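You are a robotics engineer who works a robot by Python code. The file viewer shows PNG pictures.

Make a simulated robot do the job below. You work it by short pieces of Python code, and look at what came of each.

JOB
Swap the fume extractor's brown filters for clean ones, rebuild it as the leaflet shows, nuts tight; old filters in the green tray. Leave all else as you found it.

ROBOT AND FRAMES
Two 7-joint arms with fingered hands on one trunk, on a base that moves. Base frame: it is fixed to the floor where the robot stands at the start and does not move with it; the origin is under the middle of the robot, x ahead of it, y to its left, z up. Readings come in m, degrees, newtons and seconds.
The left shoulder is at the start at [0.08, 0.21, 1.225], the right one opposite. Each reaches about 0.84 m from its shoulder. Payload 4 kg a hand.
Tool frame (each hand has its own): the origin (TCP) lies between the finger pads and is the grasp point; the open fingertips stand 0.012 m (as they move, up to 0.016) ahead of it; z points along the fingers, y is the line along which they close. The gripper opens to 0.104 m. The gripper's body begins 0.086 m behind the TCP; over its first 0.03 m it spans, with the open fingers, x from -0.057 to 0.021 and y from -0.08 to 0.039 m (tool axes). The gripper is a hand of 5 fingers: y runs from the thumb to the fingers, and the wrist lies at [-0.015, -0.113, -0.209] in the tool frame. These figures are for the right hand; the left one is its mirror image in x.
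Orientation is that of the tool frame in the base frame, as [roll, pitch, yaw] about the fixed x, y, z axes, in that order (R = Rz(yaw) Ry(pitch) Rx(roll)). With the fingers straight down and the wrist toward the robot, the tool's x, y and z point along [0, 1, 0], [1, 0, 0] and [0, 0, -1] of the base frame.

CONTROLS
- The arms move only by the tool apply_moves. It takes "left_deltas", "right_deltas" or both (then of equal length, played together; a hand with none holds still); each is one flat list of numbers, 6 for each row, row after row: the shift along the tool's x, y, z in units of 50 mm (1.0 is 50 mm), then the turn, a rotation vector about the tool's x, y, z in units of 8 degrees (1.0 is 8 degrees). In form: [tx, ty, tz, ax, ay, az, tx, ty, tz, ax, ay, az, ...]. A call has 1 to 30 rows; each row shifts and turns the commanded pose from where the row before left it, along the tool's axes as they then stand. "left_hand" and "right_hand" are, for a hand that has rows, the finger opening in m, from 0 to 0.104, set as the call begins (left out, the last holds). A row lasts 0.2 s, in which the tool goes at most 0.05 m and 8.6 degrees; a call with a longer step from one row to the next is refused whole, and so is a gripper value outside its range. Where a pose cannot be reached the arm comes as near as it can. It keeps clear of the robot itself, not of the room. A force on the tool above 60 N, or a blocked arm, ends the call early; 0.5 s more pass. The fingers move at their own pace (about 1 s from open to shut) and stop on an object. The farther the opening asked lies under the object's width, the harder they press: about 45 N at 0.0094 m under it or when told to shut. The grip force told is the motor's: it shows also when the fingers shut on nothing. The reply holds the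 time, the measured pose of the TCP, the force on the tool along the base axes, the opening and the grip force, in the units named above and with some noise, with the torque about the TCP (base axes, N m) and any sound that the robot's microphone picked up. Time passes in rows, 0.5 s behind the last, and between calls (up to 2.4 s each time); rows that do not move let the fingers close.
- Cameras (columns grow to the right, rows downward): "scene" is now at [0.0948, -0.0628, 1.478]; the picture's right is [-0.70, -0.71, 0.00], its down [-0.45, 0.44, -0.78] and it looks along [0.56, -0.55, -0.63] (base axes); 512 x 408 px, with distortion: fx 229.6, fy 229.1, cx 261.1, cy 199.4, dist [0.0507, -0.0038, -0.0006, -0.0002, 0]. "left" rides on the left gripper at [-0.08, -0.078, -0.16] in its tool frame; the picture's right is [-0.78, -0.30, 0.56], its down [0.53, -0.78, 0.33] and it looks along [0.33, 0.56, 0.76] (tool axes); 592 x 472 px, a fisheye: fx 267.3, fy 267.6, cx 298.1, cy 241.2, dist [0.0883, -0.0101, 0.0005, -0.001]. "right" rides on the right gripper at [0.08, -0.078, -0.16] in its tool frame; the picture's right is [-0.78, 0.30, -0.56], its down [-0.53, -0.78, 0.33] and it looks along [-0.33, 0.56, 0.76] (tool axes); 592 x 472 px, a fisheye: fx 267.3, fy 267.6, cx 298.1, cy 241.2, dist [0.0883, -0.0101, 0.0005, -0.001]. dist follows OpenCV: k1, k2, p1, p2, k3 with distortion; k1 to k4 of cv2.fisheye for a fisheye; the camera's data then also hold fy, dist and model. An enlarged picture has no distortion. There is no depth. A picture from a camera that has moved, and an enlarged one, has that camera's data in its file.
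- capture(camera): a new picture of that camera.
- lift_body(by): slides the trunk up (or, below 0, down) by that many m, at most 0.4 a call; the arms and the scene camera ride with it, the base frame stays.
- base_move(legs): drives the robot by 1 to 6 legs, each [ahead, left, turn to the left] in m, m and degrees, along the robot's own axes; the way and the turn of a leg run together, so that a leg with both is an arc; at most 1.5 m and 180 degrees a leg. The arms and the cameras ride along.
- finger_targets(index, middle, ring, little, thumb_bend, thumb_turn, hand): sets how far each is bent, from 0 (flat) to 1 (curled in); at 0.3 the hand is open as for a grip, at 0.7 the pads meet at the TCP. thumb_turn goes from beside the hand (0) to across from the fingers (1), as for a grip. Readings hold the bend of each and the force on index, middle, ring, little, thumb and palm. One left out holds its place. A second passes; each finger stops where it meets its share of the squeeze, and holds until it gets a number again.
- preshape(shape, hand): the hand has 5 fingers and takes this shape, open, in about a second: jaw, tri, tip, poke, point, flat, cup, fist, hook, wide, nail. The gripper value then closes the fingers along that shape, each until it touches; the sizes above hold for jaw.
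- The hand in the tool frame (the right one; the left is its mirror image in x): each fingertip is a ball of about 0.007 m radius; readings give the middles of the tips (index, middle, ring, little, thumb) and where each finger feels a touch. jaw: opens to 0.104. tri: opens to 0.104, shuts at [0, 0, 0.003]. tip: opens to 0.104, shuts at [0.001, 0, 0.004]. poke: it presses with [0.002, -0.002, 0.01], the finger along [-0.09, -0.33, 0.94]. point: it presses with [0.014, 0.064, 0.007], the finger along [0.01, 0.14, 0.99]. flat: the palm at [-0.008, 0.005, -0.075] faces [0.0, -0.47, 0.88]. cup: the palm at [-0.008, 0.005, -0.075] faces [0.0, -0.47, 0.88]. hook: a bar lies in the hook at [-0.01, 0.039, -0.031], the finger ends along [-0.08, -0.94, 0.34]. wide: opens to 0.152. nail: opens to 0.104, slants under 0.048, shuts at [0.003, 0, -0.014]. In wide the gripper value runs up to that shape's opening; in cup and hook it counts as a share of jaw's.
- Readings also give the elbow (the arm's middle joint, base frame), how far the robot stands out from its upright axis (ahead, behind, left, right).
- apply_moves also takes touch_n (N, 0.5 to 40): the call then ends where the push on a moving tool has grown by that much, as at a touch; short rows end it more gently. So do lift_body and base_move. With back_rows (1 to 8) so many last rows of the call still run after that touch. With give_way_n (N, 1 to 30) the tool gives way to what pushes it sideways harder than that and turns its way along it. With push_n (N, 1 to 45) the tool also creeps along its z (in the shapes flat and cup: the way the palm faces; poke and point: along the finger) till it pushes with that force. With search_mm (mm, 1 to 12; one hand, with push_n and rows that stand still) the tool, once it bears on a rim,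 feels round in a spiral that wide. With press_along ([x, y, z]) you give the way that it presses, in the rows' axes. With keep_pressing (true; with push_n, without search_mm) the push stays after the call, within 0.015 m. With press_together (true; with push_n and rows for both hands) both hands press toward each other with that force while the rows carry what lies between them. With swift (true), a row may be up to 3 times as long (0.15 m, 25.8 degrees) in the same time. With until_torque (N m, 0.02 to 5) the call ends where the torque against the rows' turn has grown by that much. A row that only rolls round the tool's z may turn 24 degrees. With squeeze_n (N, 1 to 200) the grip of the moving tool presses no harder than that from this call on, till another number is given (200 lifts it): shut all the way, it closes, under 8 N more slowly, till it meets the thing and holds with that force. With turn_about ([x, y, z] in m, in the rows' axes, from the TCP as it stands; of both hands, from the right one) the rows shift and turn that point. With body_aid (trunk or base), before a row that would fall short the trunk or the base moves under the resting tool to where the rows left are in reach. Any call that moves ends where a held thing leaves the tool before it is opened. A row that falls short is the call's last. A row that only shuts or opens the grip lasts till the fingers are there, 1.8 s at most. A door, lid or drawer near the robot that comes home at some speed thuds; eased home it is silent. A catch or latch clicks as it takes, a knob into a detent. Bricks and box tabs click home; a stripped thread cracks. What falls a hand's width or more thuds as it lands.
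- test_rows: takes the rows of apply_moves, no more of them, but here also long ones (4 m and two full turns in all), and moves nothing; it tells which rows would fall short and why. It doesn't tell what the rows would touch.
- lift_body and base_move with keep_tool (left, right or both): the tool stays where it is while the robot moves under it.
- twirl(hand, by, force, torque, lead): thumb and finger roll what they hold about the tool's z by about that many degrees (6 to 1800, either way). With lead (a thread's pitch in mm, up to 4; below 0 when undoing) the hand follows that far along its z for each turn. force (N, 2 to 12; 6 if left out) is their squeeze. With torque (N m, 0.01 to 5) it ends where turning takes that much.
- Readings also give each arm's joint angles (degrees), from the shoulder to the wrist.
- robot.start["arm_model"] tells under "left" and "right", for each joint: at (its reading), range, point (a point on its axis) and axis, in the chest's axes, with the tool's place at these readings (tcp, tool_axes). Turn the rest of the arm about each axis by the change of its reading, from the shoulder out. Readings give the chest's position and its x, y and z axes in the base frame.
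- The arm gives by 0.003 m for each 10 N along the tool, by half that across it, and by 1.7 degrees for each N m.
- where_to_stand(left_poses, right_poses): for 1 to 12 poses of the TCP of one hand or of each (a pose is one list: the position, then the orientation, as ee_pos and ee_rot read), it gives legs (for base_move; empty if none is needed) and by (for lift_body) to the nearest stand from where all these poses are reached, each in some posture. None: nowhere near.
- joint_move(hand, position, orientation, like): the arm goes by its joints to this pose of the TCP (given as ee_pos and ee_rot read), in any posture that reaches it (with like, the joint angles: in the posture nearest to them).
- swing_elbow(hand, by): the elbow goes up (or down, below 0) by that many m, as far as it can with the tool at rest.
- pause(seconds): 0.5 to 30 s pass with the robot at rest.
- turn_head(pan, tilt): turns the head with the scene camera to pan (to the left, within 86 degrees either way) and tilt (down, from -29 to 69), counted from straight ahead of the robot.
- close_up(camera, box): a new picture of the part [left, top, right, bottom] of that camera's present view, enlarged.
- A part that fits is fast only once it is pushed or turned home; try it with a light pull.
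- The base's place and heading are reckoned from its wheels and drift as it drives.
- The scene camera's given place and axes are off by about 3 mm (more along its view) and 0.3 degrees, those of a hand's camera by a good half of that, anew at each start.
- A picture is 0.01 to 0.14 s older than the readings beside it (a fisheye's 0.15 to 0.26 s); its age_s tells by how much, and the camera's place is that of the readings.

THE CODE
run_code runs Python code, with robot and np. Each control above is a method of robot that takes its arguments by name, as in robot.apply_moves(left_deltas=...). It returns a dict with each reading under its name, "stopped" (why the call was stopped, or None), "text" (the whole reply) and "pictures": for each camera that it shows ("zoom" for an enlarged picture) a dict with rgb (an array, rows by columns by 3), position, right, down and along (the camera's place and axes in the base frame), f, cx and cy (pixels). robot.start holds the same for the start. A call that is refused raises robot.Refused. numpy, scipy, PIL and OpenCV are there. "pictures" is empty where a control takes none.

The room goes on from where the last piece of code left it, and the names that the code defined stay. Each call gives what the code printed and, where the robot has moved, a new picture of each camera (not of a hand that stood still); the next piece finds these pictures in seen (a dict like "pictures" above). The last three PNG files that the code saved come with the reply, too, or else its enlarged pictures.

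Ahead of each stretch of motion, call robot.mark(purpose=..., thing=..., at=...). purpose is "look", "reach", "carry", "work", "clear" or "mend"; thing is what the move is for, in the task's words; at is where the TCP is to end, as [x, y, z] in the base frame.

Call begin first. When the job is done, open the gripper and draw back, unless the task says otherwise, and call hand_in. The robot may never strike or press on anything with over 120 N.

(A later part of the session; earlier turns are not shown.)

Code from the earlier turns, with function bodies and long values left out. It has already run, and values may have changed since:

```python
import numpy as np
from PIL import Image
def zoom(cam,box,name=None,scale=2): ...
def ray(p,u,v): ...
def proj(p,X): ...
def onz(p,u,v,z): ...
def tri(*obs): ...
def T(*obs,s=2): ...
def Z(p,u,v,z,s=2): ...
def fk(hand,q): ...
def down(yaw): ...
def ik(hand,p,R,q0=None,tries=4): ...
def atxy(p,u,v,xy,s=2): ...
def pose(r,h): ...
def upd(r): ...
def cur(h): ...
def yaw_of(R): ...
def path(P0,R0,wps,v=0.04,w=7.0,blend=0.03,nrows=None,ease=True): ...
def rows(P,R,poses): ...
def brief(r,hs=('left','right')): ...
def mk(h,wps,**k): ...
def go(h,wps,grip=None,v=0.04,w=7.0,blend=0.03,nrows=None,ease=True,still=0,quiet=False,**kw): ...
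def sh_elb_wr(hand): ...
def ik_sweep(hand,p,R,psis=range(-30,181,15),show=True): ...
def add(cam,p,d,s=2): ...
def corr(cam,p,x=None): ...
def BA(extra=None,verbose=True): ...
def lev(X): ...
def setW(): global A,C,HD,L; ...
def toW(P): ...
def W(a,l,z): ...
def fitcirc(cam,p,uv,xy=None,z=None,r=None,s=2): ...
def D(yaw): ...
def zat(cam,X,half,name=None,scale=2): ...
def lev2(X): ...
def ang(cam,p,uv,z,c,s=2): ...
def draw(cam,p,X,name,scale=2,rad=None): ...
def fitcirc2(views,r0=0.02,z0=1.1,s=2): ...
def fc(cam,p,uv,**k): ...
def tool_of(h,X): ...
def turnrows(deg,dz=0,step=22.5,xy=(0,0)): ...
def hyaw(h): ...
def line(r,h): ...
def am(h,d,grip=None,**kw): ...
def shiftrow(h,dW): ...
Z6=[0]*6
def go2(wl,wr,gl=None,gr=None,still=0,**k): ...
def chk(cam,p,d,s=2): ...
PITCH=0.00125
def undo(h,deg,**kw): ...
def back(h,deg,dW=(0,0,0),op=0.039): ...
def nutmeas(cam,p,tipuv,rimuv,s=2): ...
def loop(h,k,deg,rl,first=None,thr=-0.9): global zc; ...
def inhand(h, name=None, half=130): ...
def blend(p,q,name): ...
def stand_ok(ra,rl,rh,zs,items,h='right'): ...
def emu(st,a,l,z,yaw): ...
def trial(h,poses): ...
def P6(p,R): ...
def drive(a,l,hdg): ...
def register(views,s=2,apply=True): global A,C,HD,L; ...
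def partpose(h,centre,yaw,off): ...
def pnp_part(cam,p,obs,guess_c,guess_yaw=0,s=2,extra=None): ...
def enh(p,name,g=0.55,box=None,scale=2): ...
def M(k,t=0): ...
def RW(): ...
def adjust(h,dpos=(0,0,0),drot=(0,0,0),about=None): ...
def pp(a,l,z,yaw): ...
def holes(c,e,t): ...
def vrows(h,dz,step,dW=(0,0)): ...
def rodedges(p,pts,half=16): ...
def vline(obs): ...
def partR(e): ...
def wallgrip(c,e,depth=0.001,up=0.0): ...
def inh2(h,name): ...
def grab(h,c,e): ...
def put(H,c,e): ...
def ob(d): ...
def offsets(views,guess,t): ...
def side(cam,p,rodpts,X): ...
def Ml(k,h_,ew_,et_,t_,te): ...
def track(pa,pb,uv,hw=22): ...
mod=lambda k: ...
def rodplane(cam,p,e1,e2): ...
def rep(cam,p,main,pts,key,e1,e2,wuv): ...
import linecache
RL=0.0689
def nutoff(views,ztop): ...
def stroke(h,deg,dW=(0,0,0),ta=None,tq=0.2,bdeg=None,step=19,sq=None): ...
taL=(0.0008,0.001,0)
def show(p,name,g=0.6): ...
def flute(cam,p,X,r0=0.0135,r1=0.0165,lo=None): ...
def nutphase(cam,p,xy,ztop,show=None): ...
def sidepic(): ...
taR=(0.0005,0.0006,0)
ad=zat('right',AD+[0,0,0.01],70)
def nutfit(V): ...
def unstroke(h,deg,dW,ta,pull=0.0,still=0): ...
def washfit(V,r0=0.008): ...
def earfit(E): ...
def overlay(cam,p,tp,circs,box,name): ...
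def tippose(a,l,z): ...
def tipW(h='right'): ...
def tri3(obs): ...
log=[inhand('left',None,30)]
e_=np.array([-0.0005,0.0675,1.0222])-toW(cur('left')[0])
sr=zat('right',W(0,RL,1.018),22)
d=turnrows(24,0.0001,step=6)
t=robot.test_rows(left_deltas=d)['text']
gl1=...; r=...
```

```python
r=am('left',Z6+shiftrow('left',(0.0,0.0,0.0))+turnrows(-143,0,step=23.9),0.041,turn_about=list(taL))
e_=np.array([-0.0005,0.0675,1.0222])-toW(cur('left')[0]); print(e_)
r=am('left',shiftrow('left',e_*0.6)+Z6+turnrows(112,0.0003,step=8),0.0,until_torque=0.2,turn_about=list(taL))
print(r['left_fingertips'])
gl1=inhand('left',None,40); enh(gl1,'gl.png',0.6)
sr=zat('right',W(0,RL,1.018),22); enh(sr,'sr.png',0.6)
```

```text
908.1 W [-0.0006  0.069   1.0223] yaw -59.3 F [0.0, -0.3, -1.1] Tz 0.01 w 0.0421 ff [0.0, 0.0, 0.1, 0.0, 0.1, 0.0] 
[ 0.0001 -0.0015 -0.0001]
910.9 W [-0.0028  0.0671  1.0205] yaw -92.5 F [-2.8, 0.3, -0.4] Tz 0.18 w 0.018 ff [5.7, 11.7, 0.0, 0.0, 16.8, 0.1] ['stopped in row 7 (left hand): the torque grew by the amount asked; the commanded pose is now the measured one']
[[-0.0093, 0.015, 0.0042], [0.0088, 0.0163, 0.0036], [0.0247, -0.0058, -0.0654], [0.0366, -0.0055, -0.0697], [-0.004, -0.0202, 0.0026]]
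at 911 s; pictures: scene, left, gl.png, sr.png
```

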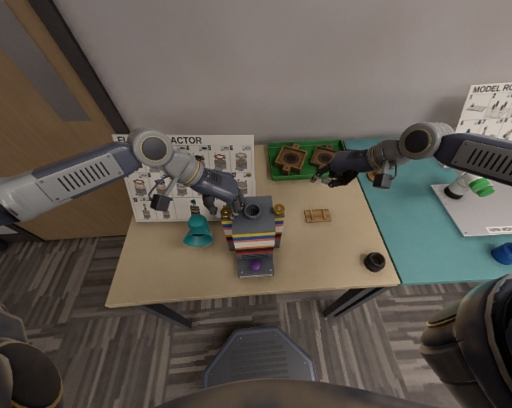

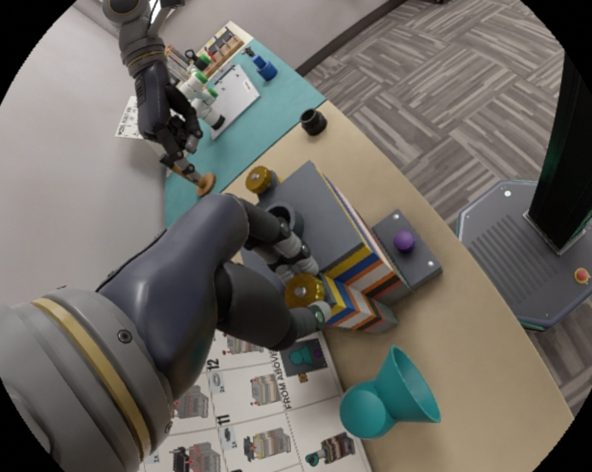

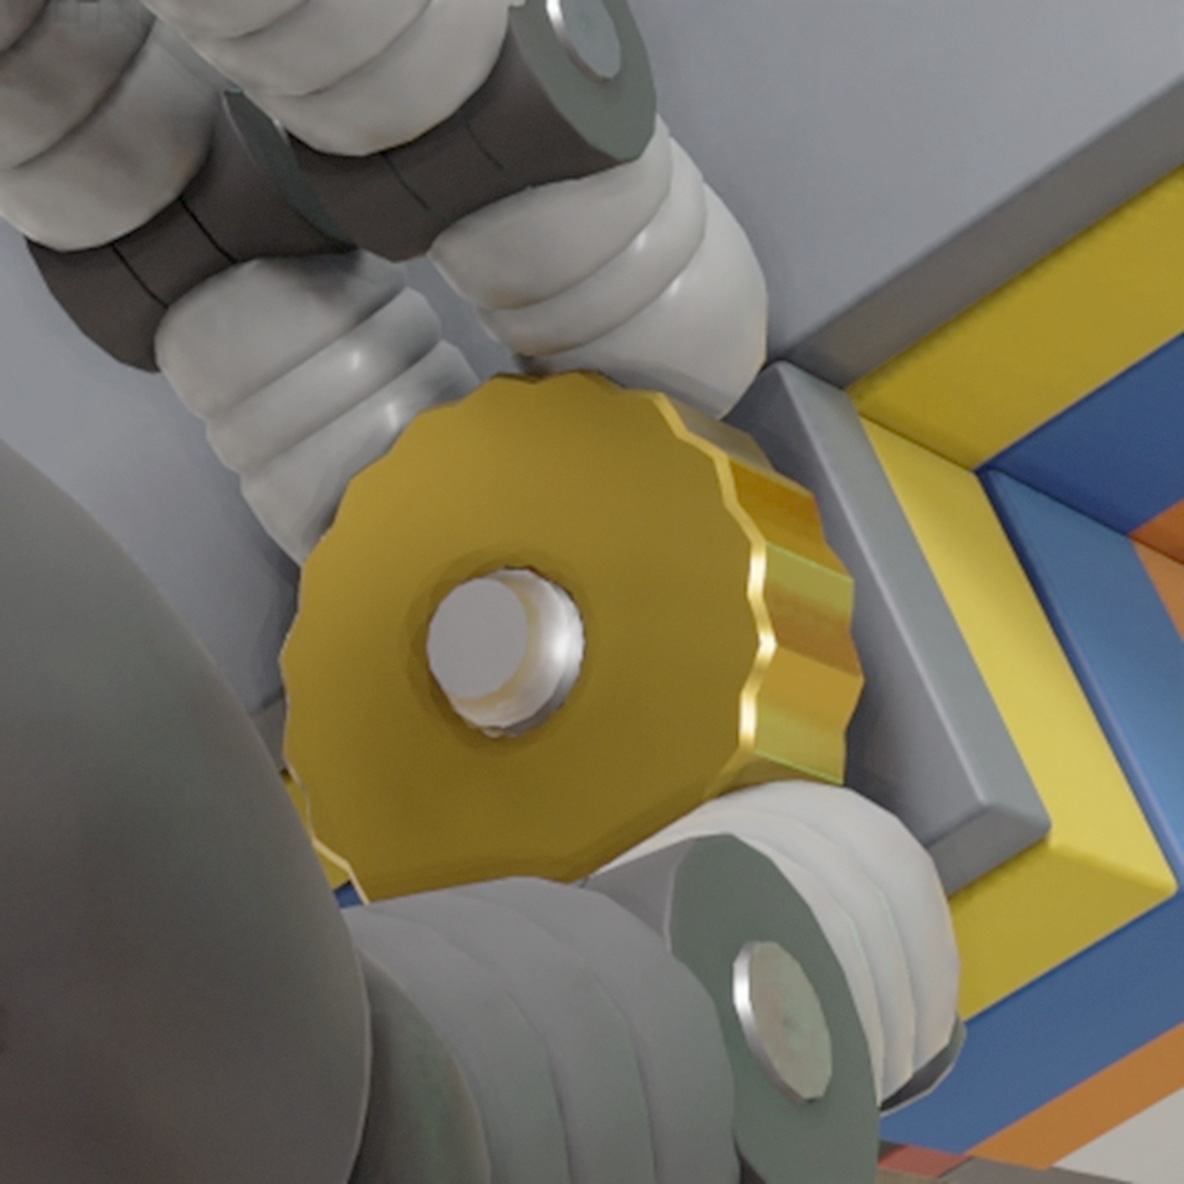

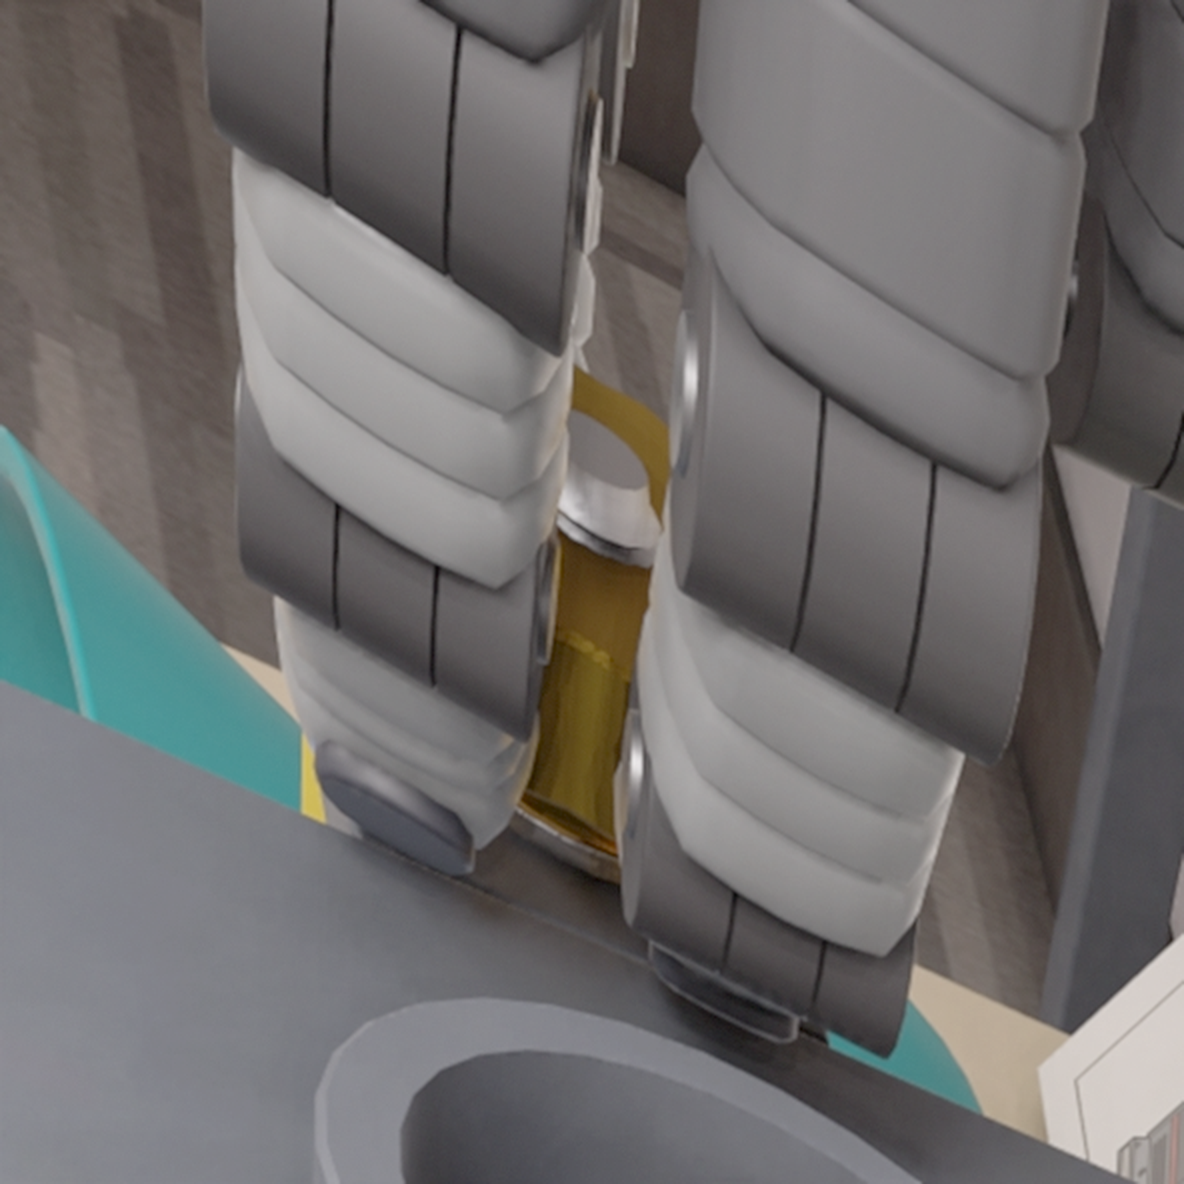

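```python
P,R=cur('left')
robot.mark(purpose='clear',thing='left brass nut',at=[float(x) for x in P+[0,0,0.04]])
am('left',Z6+shiftrow('left',(0.001,0.001,0.002)),0.042)
r=upd(robot.preshape(shape='tri',hand='right'))
P,R=cur('left'); HP=W(0.030,0.165,0.906)
wl=[(P+[0,0,0.035],R),(W(0.025,0.15,1.06),D(-85)),(HP+[0,0,0.1],D(-83.5))]
wr=[(W(0.04,-0.18,1.055),D(85)),(W(0.002,-0.075,1.064),D(138)),(W(0.0,-0.0695,1.046),D(140))]
robot.mark(purpose='reach',thing='right brass nut',at=[float(x) for x in W(0,-RL,1.0225)])
r=go2(wl,wr,gl=0.06,gr=0.042,v=0.03,w=8,blend=0.025)
r=go('right',[(W(0.0003,-0.0695,1.0225),D(140))],v=0.009,quiet=True); line(r,'right')
robot.mark(purpose='work',thing='right brass nut',at=[float(x) for x in W(0,-RL,1.022)])
r=am('right',Z6*2+turnrows(180,0.0005,step=9),0.0,until_torque=0.2,squeeze_n=14,turn_about=list(taR))
print(r['right_fingertips'])
gr1=inhand('right',None,40); enh(gr1,'gr.png',0.6)
sl=zat('left',W(0,-RL,1.022),22); enh(sl,'sl.png',0.6)
sl2=zat('left',W(0,RL,1.015),30); enh(sl2,'sl2.png',0.6)
```

```text
912.4 W [-0.0021  0.0674  1.024 ] yaw -92.8 F [-0.8, -0.2, 0.0] Tz 0.01 w 0.0409 ff [0.0, 0.0, 0.1, 0.0, 0.0, 0.1] 
t 918.6 stopped: None
  left pos [ 0.6342 -0.4322  1.0056] ('W', array([0.0304, 0.1657, 1.0056])) rot [-179.8, 0.1, -11.9] F [-0.8, -0.5, 0.1] T [0.01, -0.01, 0.0] w 0.06 g 0.1 ff [0.1, 0.1, 0.1, 0.1, 0.0, 0.0] q [54.6, 78.5, -94.0, 91.2, 108.1, -62.9, -55.7]
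  right pos [ 0.5319 -0.6477  1.0469] ('W', array([ 0.0009, -0.071 ,  1.0469])) rot [179.8, -0.3, -148.6] F [-0.7, 0.3, 0.7] T [-0.02, 0.02, -0.02] w 0.0415 g 0.1 ff [0.0, 0.0, 0.0, 0.0, 0.1, 0.1] q [31.2, 88.4, -94.6, 78.2, 126.5, -87.0, -93.9]
  note: left joints allow a turn about the tool's z of: [140.0, -190.0] | right joints allow a turn about the tool's z of: [60.0, -100.0]
919.9 W [ 0.0008 -0.0694  1.0238] yaw 140.3 F [-0.4, -0.4, 0.2] Tz -0.05 w 0.0415 ff [0.0, 0.0, 0.1, 0.0, 0.0, 0.1] 
926.5 W [ 0.0009 -0.0697  1.0239] yaw -39.5 F [3.0, -1.8, 2.1] Tz 0.14 w 0.0199 ff [7.8, 10.9, 0.1, 0.0, 12.9, 0.1] 
[[0.0092, 0.0171, 0.0038], [-0.0093, 0.0164, 0.0055], [-0.0248, -0.0054, -0.0642], [-0.0363, -0.0048, -0.0709], [0.0024, -0.0189, 0.0024]]
at 927 s; pictures: scene, right, left, gr.png, sl.png, sl2.png
```

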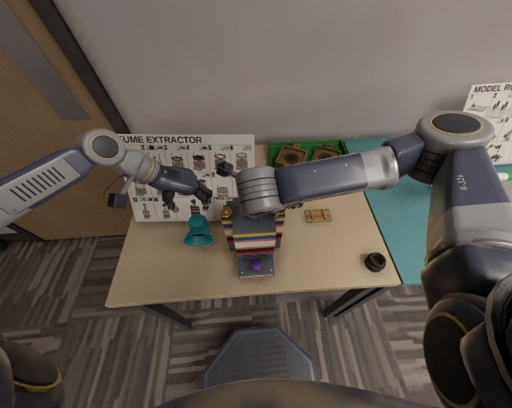

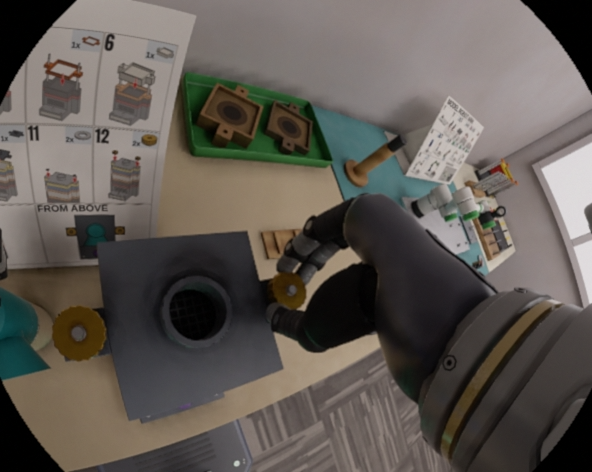

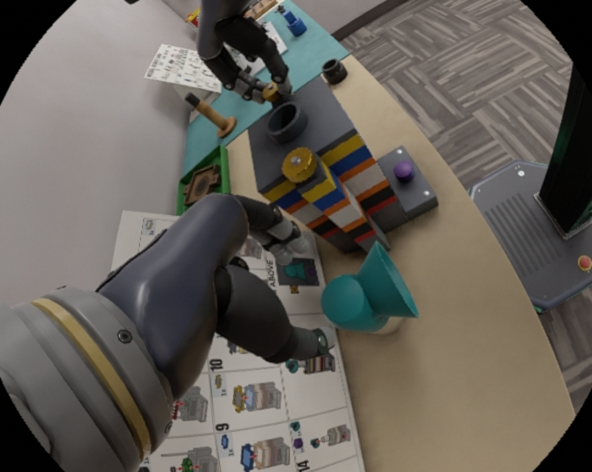

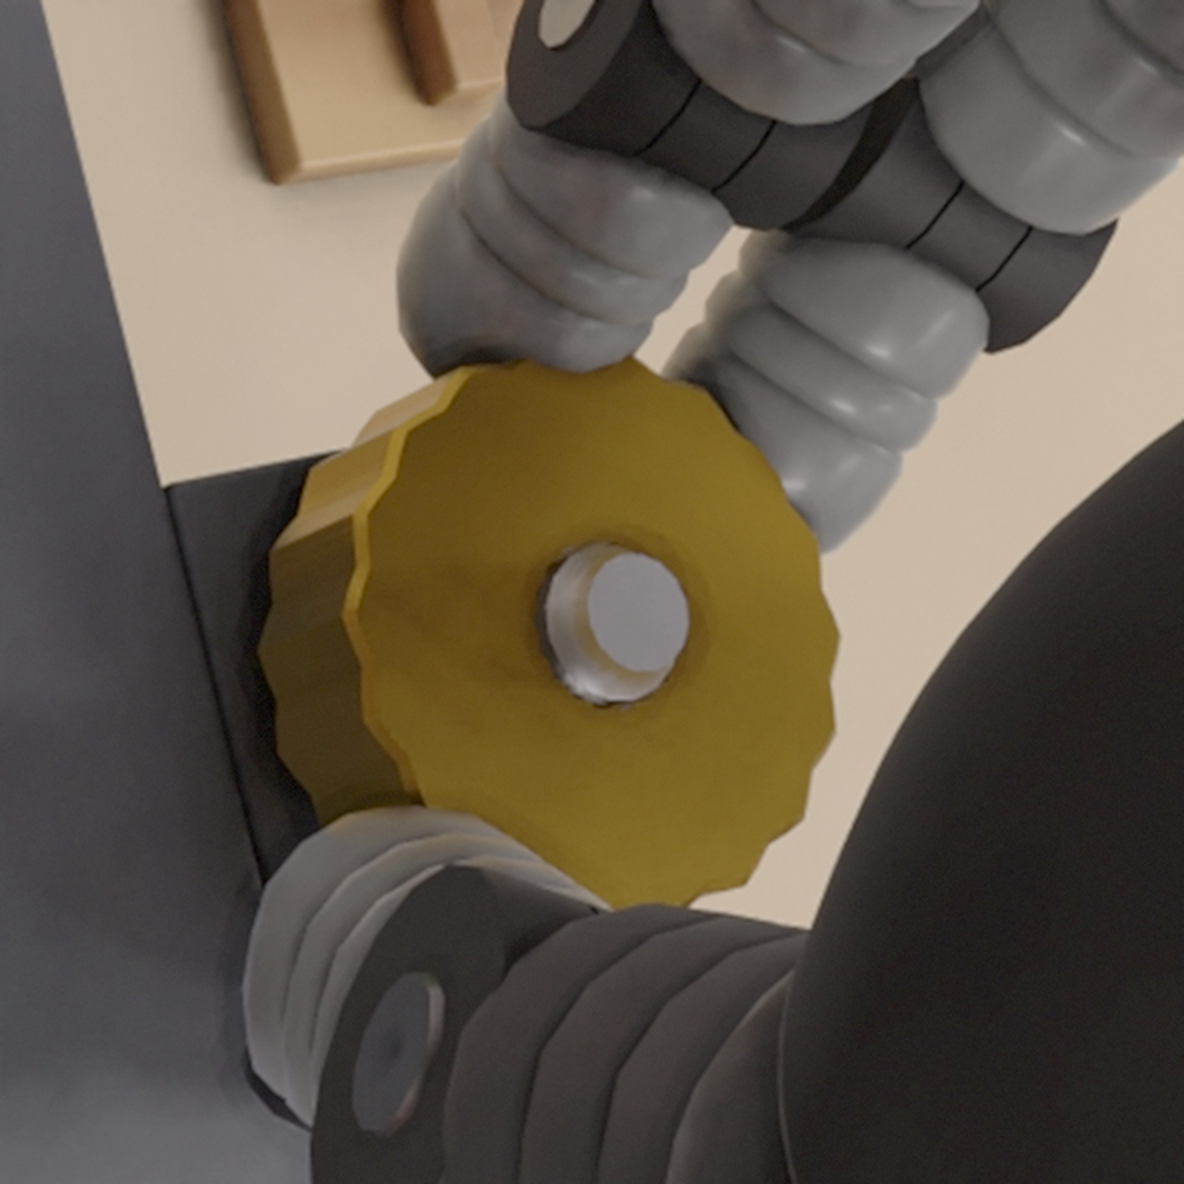

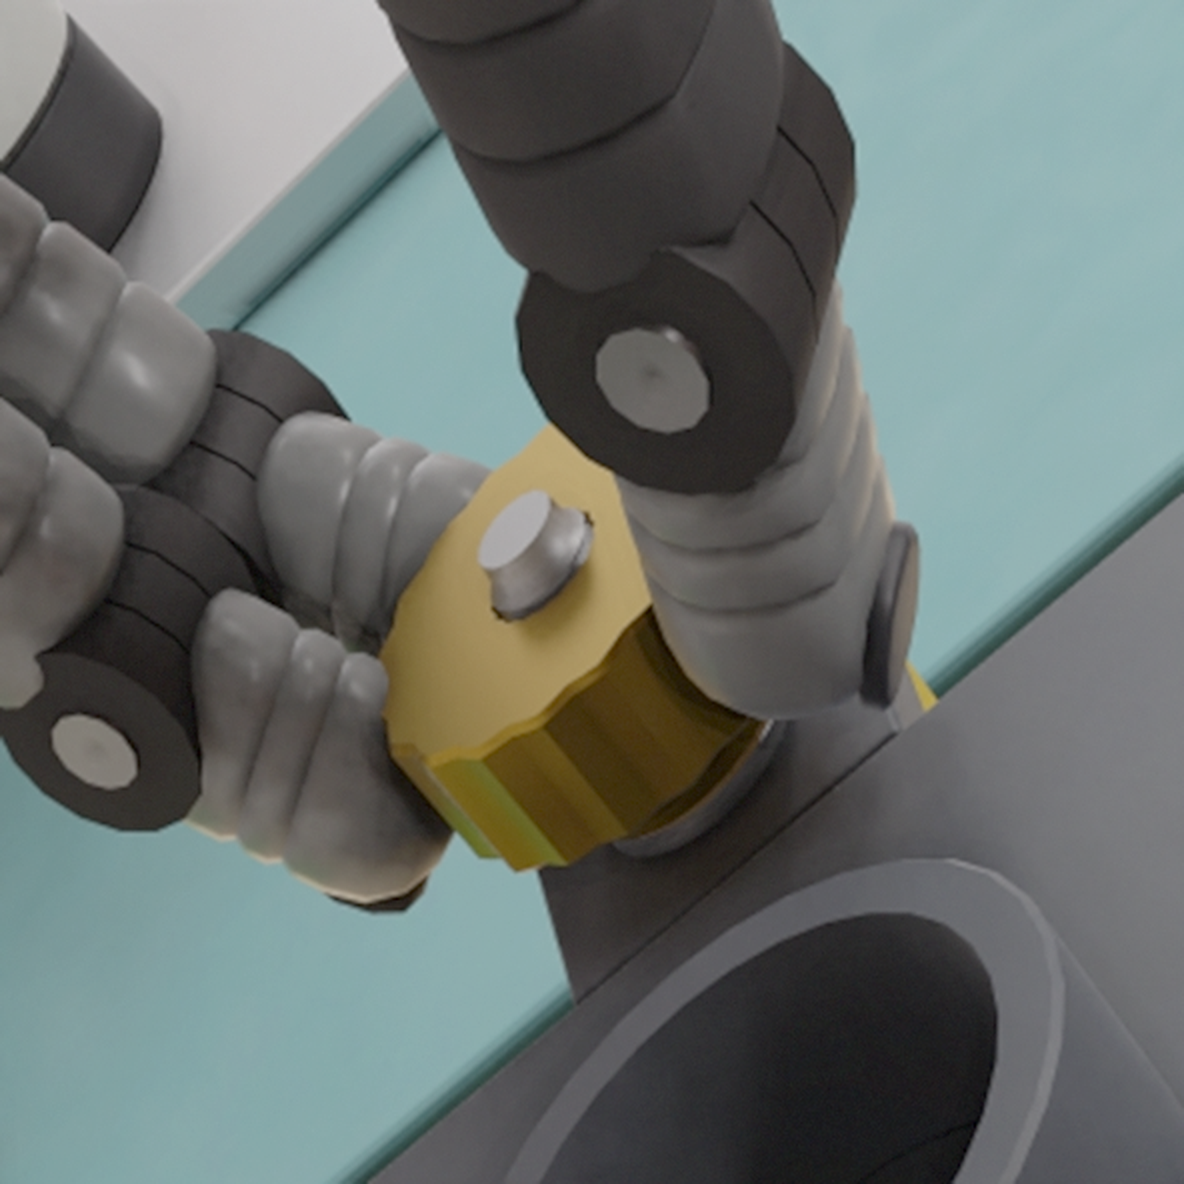

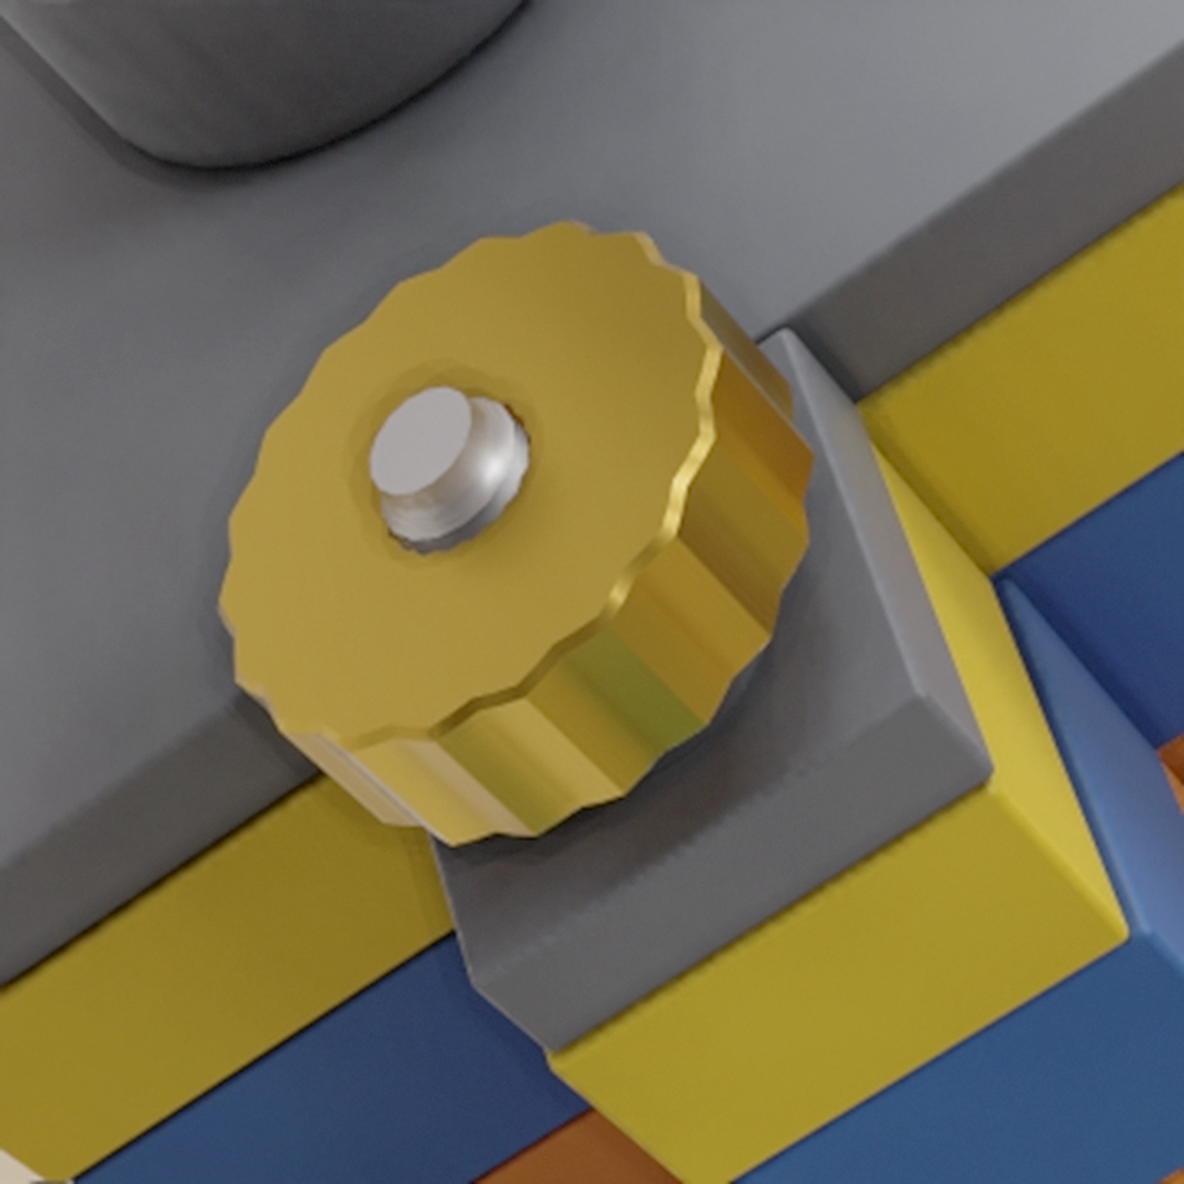

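```python
r=am('right',Z6+shiftrow('right',(0.0,0.0003,-0.0005))+turnrows(-95,0,step=23.9),0.041,turn_about=list(taR))
e_=np.array([0.0003,-0.0695,1.0222])-toW(cur('right')[0]); print(e_)
r=am('right',shiftrow('right',e_*0.6)+Z6+turnrows(95,0.0002,step=8),0.0,until_torque=0.2,turn_about=list(taR))
print(r['right_fingertips'])
gr1=inhand('right',None,40); enh(gr1,'gr.png',0.6)
sl=zat('left',W(0,-RL,1.022),22); enh(sl,'sl.png',0.6)
```

```text
929.6 W [-0.0022 -0.07    1.0244] yaw 55.4 F [-0.2, 0.1, 0.8] Tz -0.01 w 0.0416 ff [0.1, 0.1, 0.1, 0.0, 0.0, 0.0] 
[ 0.0025  0.0005 -0.0022]
932.9 W [-0.0002 -0.0686  1.0226] yaw -10.3 F [0.8, -0.5, 0.2] Tz 0.19 w 0.0224 ff [8.3, 8.4, 0.1, 0.0, 12.4, 0.0] ['stopped in row 11 (right hand): the torque grew by the amount asked; the commanded pose is now the measured one']
[[0.0094, 0.017, 0.0031], [-0.0089, 0.0178, 0.0041], [-0.0253, -0.0038, -0.0665], [-0.0371, -0.0064, -0.0708], [-0.0002, -0.0185, 0.0022]]
at 933 s; pictures: scene, right, gr.png, sl.png
```

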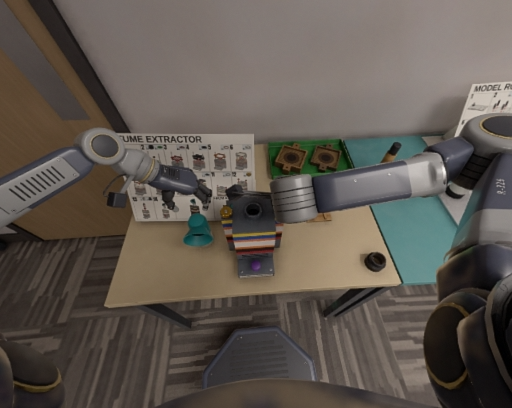

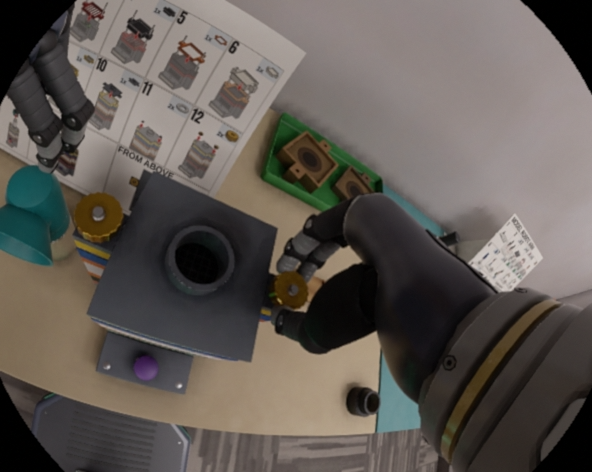

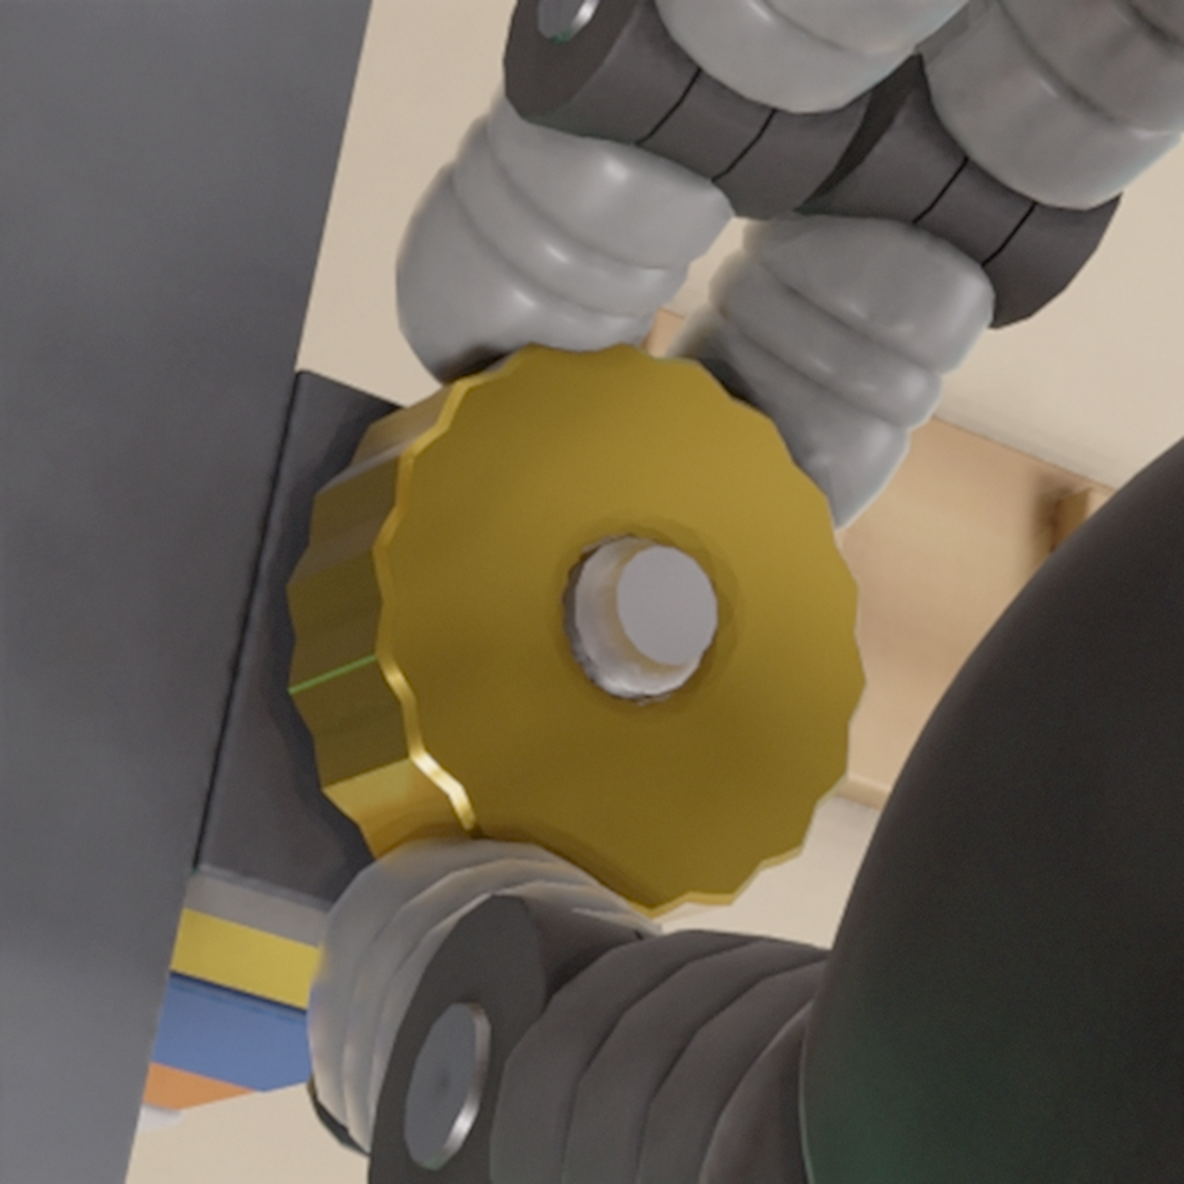

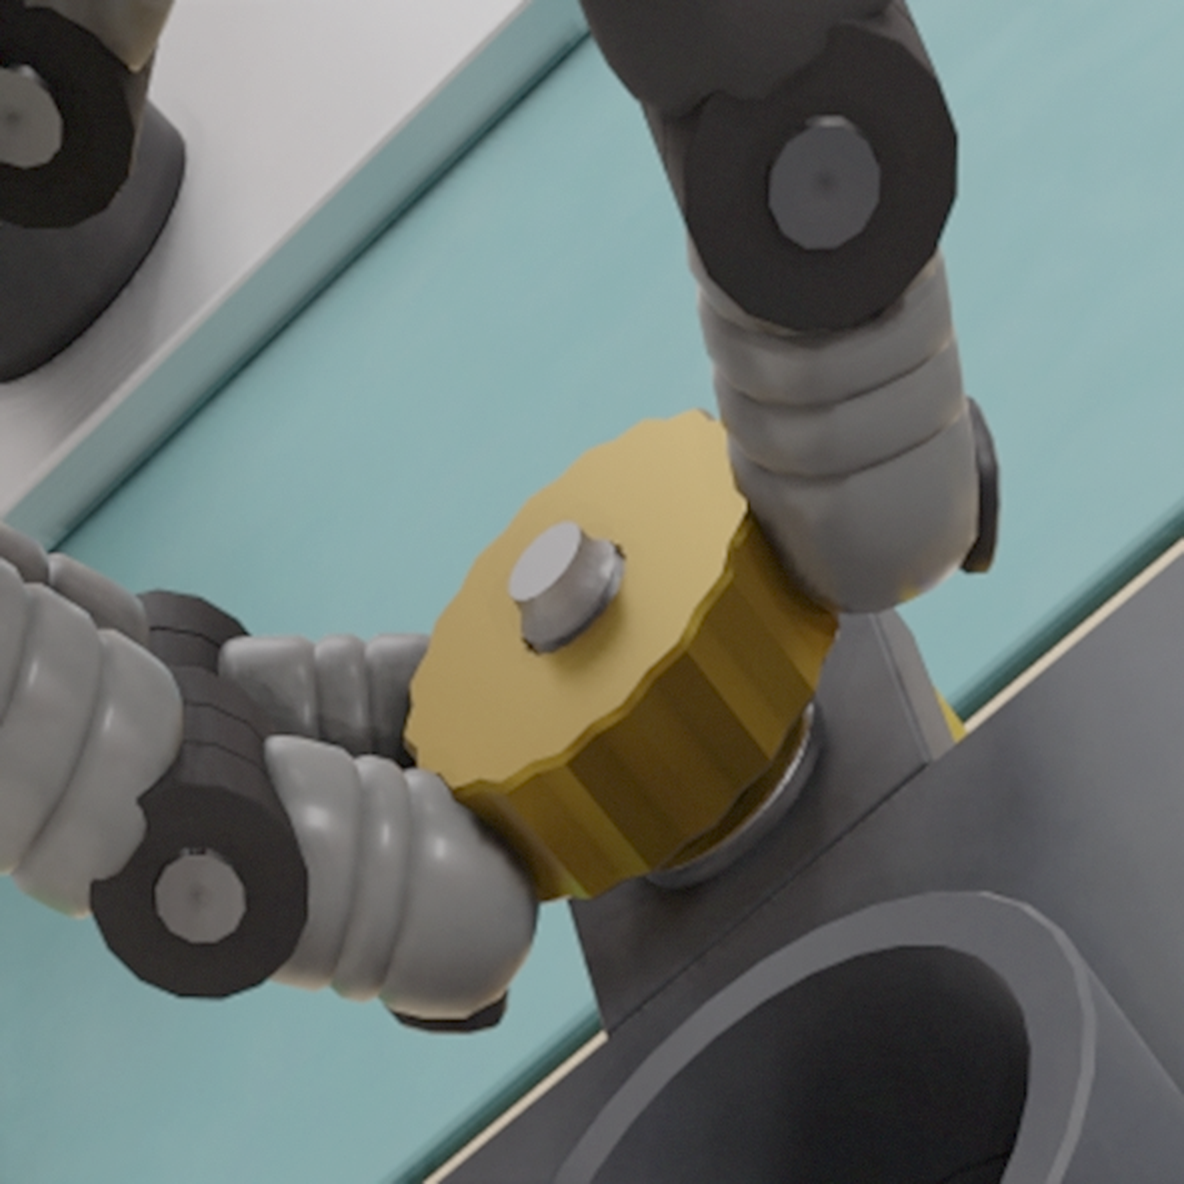

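```python
fa=fitcirc('right',ad,[(512,530),(540,415),(600,352),(690,334),(790,378),(850,470),(862,560),(830,660),(760,717),(680,730),(590,680),(530,600)],z=0.842); print('adapter',toW(fa[0][:3]),fa[0][3],fa[1])
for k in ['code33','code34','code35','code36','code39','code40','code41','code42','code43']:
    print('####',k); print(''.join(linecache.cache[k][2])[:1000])
cl=zat('right',W(0,0,1.02),55); enh(cl,'cl.png',0.5)
hd=zat('left',W(0.02,0.165,0.93),70); enh(hd,'hd.png',0.6)
hs_=zat('scene',W(0.02,0.165,0.90),30); enh(hs_,'hs.png',0.7)
```

```text
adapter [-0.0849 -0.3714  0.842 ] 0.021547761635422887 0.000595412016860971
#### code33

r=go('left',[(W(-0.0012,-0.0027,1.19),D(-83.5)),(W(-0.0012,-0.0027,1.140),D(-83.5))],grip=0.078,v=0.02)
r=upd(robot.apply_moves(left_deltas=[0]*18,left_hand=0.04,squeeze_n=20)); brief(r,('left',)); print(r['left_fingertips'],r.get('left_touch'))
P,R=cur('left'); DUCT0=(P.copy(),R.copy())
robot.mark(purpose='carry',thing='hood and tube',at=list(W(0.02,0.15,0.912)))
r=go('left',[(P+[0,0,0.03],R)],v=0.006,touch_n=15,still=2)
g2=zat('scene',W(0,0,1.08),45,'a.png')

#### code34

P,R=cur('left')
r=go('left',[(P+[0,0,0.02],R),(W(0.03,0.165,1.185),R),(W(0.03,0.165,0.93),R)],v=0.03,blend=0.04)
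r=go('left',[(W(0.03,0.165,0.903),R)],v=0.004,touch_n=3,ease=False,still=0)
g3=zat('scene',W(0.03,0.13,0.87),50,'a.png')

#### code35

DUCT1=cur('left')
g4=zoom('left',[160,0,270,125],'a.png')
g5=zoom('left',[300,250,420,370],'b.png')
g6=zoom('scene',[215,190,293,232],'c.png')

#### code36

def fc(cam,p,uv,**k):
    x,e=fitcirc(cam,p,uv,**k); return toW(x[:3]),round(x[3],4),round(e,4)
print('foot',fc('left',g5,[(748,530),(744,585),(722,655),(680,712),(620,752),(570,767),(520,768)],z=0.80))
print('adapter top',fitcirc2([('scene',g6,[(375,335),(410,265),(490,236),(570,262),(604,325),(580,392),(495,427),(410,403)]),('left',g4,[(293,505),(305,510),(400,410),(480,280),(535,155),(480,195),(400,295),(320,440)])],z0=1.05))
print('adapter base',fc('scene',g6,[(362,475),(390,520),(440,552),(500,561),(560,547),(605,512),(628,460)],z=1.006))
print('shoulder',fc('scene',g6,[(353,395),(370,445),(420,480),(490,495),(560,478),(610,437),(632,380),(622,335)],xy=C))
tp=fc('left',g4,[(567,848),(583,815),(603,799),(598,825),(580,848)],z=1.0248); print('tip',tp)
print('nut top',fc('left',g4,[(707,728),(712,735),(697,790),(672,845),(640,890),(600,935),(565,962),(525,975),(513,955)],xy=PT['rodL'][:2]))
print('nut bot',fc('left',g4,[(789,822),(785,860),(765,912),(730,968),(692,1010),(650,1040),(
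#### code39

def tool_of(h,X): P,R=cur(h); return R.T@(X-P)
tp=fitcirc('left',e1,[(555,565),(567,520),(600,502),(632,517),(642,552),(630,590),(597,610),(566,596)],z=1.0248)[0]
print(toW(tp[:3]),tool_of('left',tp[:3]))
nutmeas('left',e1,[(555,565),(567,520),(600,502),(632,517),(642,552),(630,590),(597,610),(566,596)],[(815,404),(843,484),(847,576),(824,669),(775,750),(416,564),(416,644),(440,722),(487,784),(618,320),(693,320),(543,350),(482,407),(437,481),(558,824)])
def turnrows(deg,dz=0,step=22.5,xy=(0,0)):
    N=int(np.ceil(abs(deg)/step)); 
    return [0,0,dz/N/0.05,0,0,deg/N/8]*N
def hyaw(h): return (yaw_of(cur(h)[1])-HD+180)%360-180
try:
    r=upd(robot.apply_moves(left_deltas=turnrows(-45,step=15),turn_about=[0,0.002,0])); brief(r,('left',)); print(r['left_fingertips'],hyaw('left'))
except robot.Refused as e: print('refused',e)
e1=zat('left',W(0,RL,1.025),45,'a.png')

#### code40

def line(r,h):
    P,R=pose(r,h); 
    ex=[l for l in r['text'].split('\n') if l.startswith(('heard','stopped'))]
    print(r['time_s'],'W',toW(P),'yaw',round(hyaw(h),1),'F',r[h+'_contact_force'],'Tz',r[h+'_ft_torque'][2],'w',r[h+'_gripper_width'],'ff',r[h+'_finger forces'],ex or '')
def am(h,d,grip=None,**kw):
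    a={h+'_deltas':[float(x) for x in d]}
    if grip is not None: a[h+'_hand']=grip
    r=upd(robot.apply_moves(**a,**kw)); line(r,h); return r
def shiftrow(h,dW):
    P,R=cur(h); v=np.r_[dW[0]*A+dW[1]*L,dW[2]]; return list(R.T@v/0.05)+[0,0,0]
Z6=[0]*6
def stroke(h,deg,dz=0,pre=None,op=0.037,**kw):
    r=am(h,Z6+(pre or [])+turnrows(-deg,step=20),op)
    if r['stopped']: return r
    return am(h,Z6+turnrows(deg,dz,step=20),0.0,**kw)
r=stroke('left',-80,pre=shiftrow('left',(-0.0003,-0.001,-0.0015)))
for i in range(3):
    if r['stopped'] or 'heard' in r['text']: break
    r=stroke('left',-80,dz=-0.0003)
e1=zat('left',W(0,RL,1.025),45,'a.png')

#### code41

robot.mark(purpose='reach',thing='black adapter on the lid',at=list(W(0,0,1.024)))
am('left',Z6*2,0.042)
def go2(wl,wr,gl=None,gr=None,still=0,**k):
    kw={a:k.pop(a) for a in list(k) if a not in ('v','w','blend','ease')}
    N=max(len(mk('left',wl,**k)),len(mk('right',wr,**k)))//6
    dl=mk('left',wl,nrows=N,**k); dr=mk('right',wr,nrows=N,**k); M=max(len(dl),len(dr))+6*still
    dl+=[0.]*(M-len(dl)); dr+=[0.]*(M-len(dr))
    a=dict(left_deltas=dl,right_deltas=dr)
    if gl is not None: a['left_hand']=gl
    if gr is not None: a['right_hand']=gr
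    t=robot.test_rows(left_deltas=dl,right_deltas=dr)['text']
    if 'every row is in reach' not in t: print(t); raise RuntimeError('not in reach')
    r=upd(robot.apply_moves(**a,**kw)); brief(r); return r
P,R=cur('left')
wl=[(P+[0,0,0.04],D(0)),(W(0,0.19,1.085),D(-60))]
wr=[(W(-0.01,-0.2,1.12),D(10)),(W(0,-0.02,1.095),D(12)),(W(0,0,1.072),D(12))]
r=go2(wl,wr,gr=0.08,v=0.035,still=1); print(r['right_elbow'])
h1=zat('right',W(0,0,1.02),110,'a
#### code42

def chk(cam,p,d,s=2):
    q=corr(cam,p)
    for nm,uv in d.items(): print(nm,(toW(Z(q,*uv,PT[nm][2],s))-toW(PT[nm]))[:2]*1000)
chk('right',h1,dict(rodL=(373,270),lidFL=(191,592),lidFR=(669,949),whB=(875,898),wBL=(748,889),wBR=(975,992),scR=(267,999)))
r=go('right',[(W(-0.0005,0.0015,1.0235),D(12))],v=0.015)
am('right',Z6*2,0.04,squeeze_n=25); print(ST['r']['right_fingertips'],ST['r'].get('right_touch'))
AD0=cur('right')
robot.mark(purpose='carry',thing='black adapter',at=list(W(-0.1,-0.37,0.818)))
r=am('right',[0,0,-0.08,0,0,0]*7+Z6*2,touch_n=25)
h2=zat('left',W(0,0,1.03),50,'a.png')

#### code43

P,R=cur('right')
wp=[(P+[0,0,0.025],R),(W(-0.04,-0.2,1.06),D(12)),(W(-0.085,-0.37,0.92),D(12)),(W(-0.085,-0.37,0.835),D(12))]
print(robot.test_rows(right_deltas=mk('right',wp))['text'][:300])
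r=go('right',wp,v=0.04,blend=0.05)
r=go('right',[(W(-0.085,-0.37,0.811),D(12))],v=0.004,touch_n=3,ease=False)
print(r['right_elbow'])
at 933 s; pictures: cl.png, hd.png, hs.png
```

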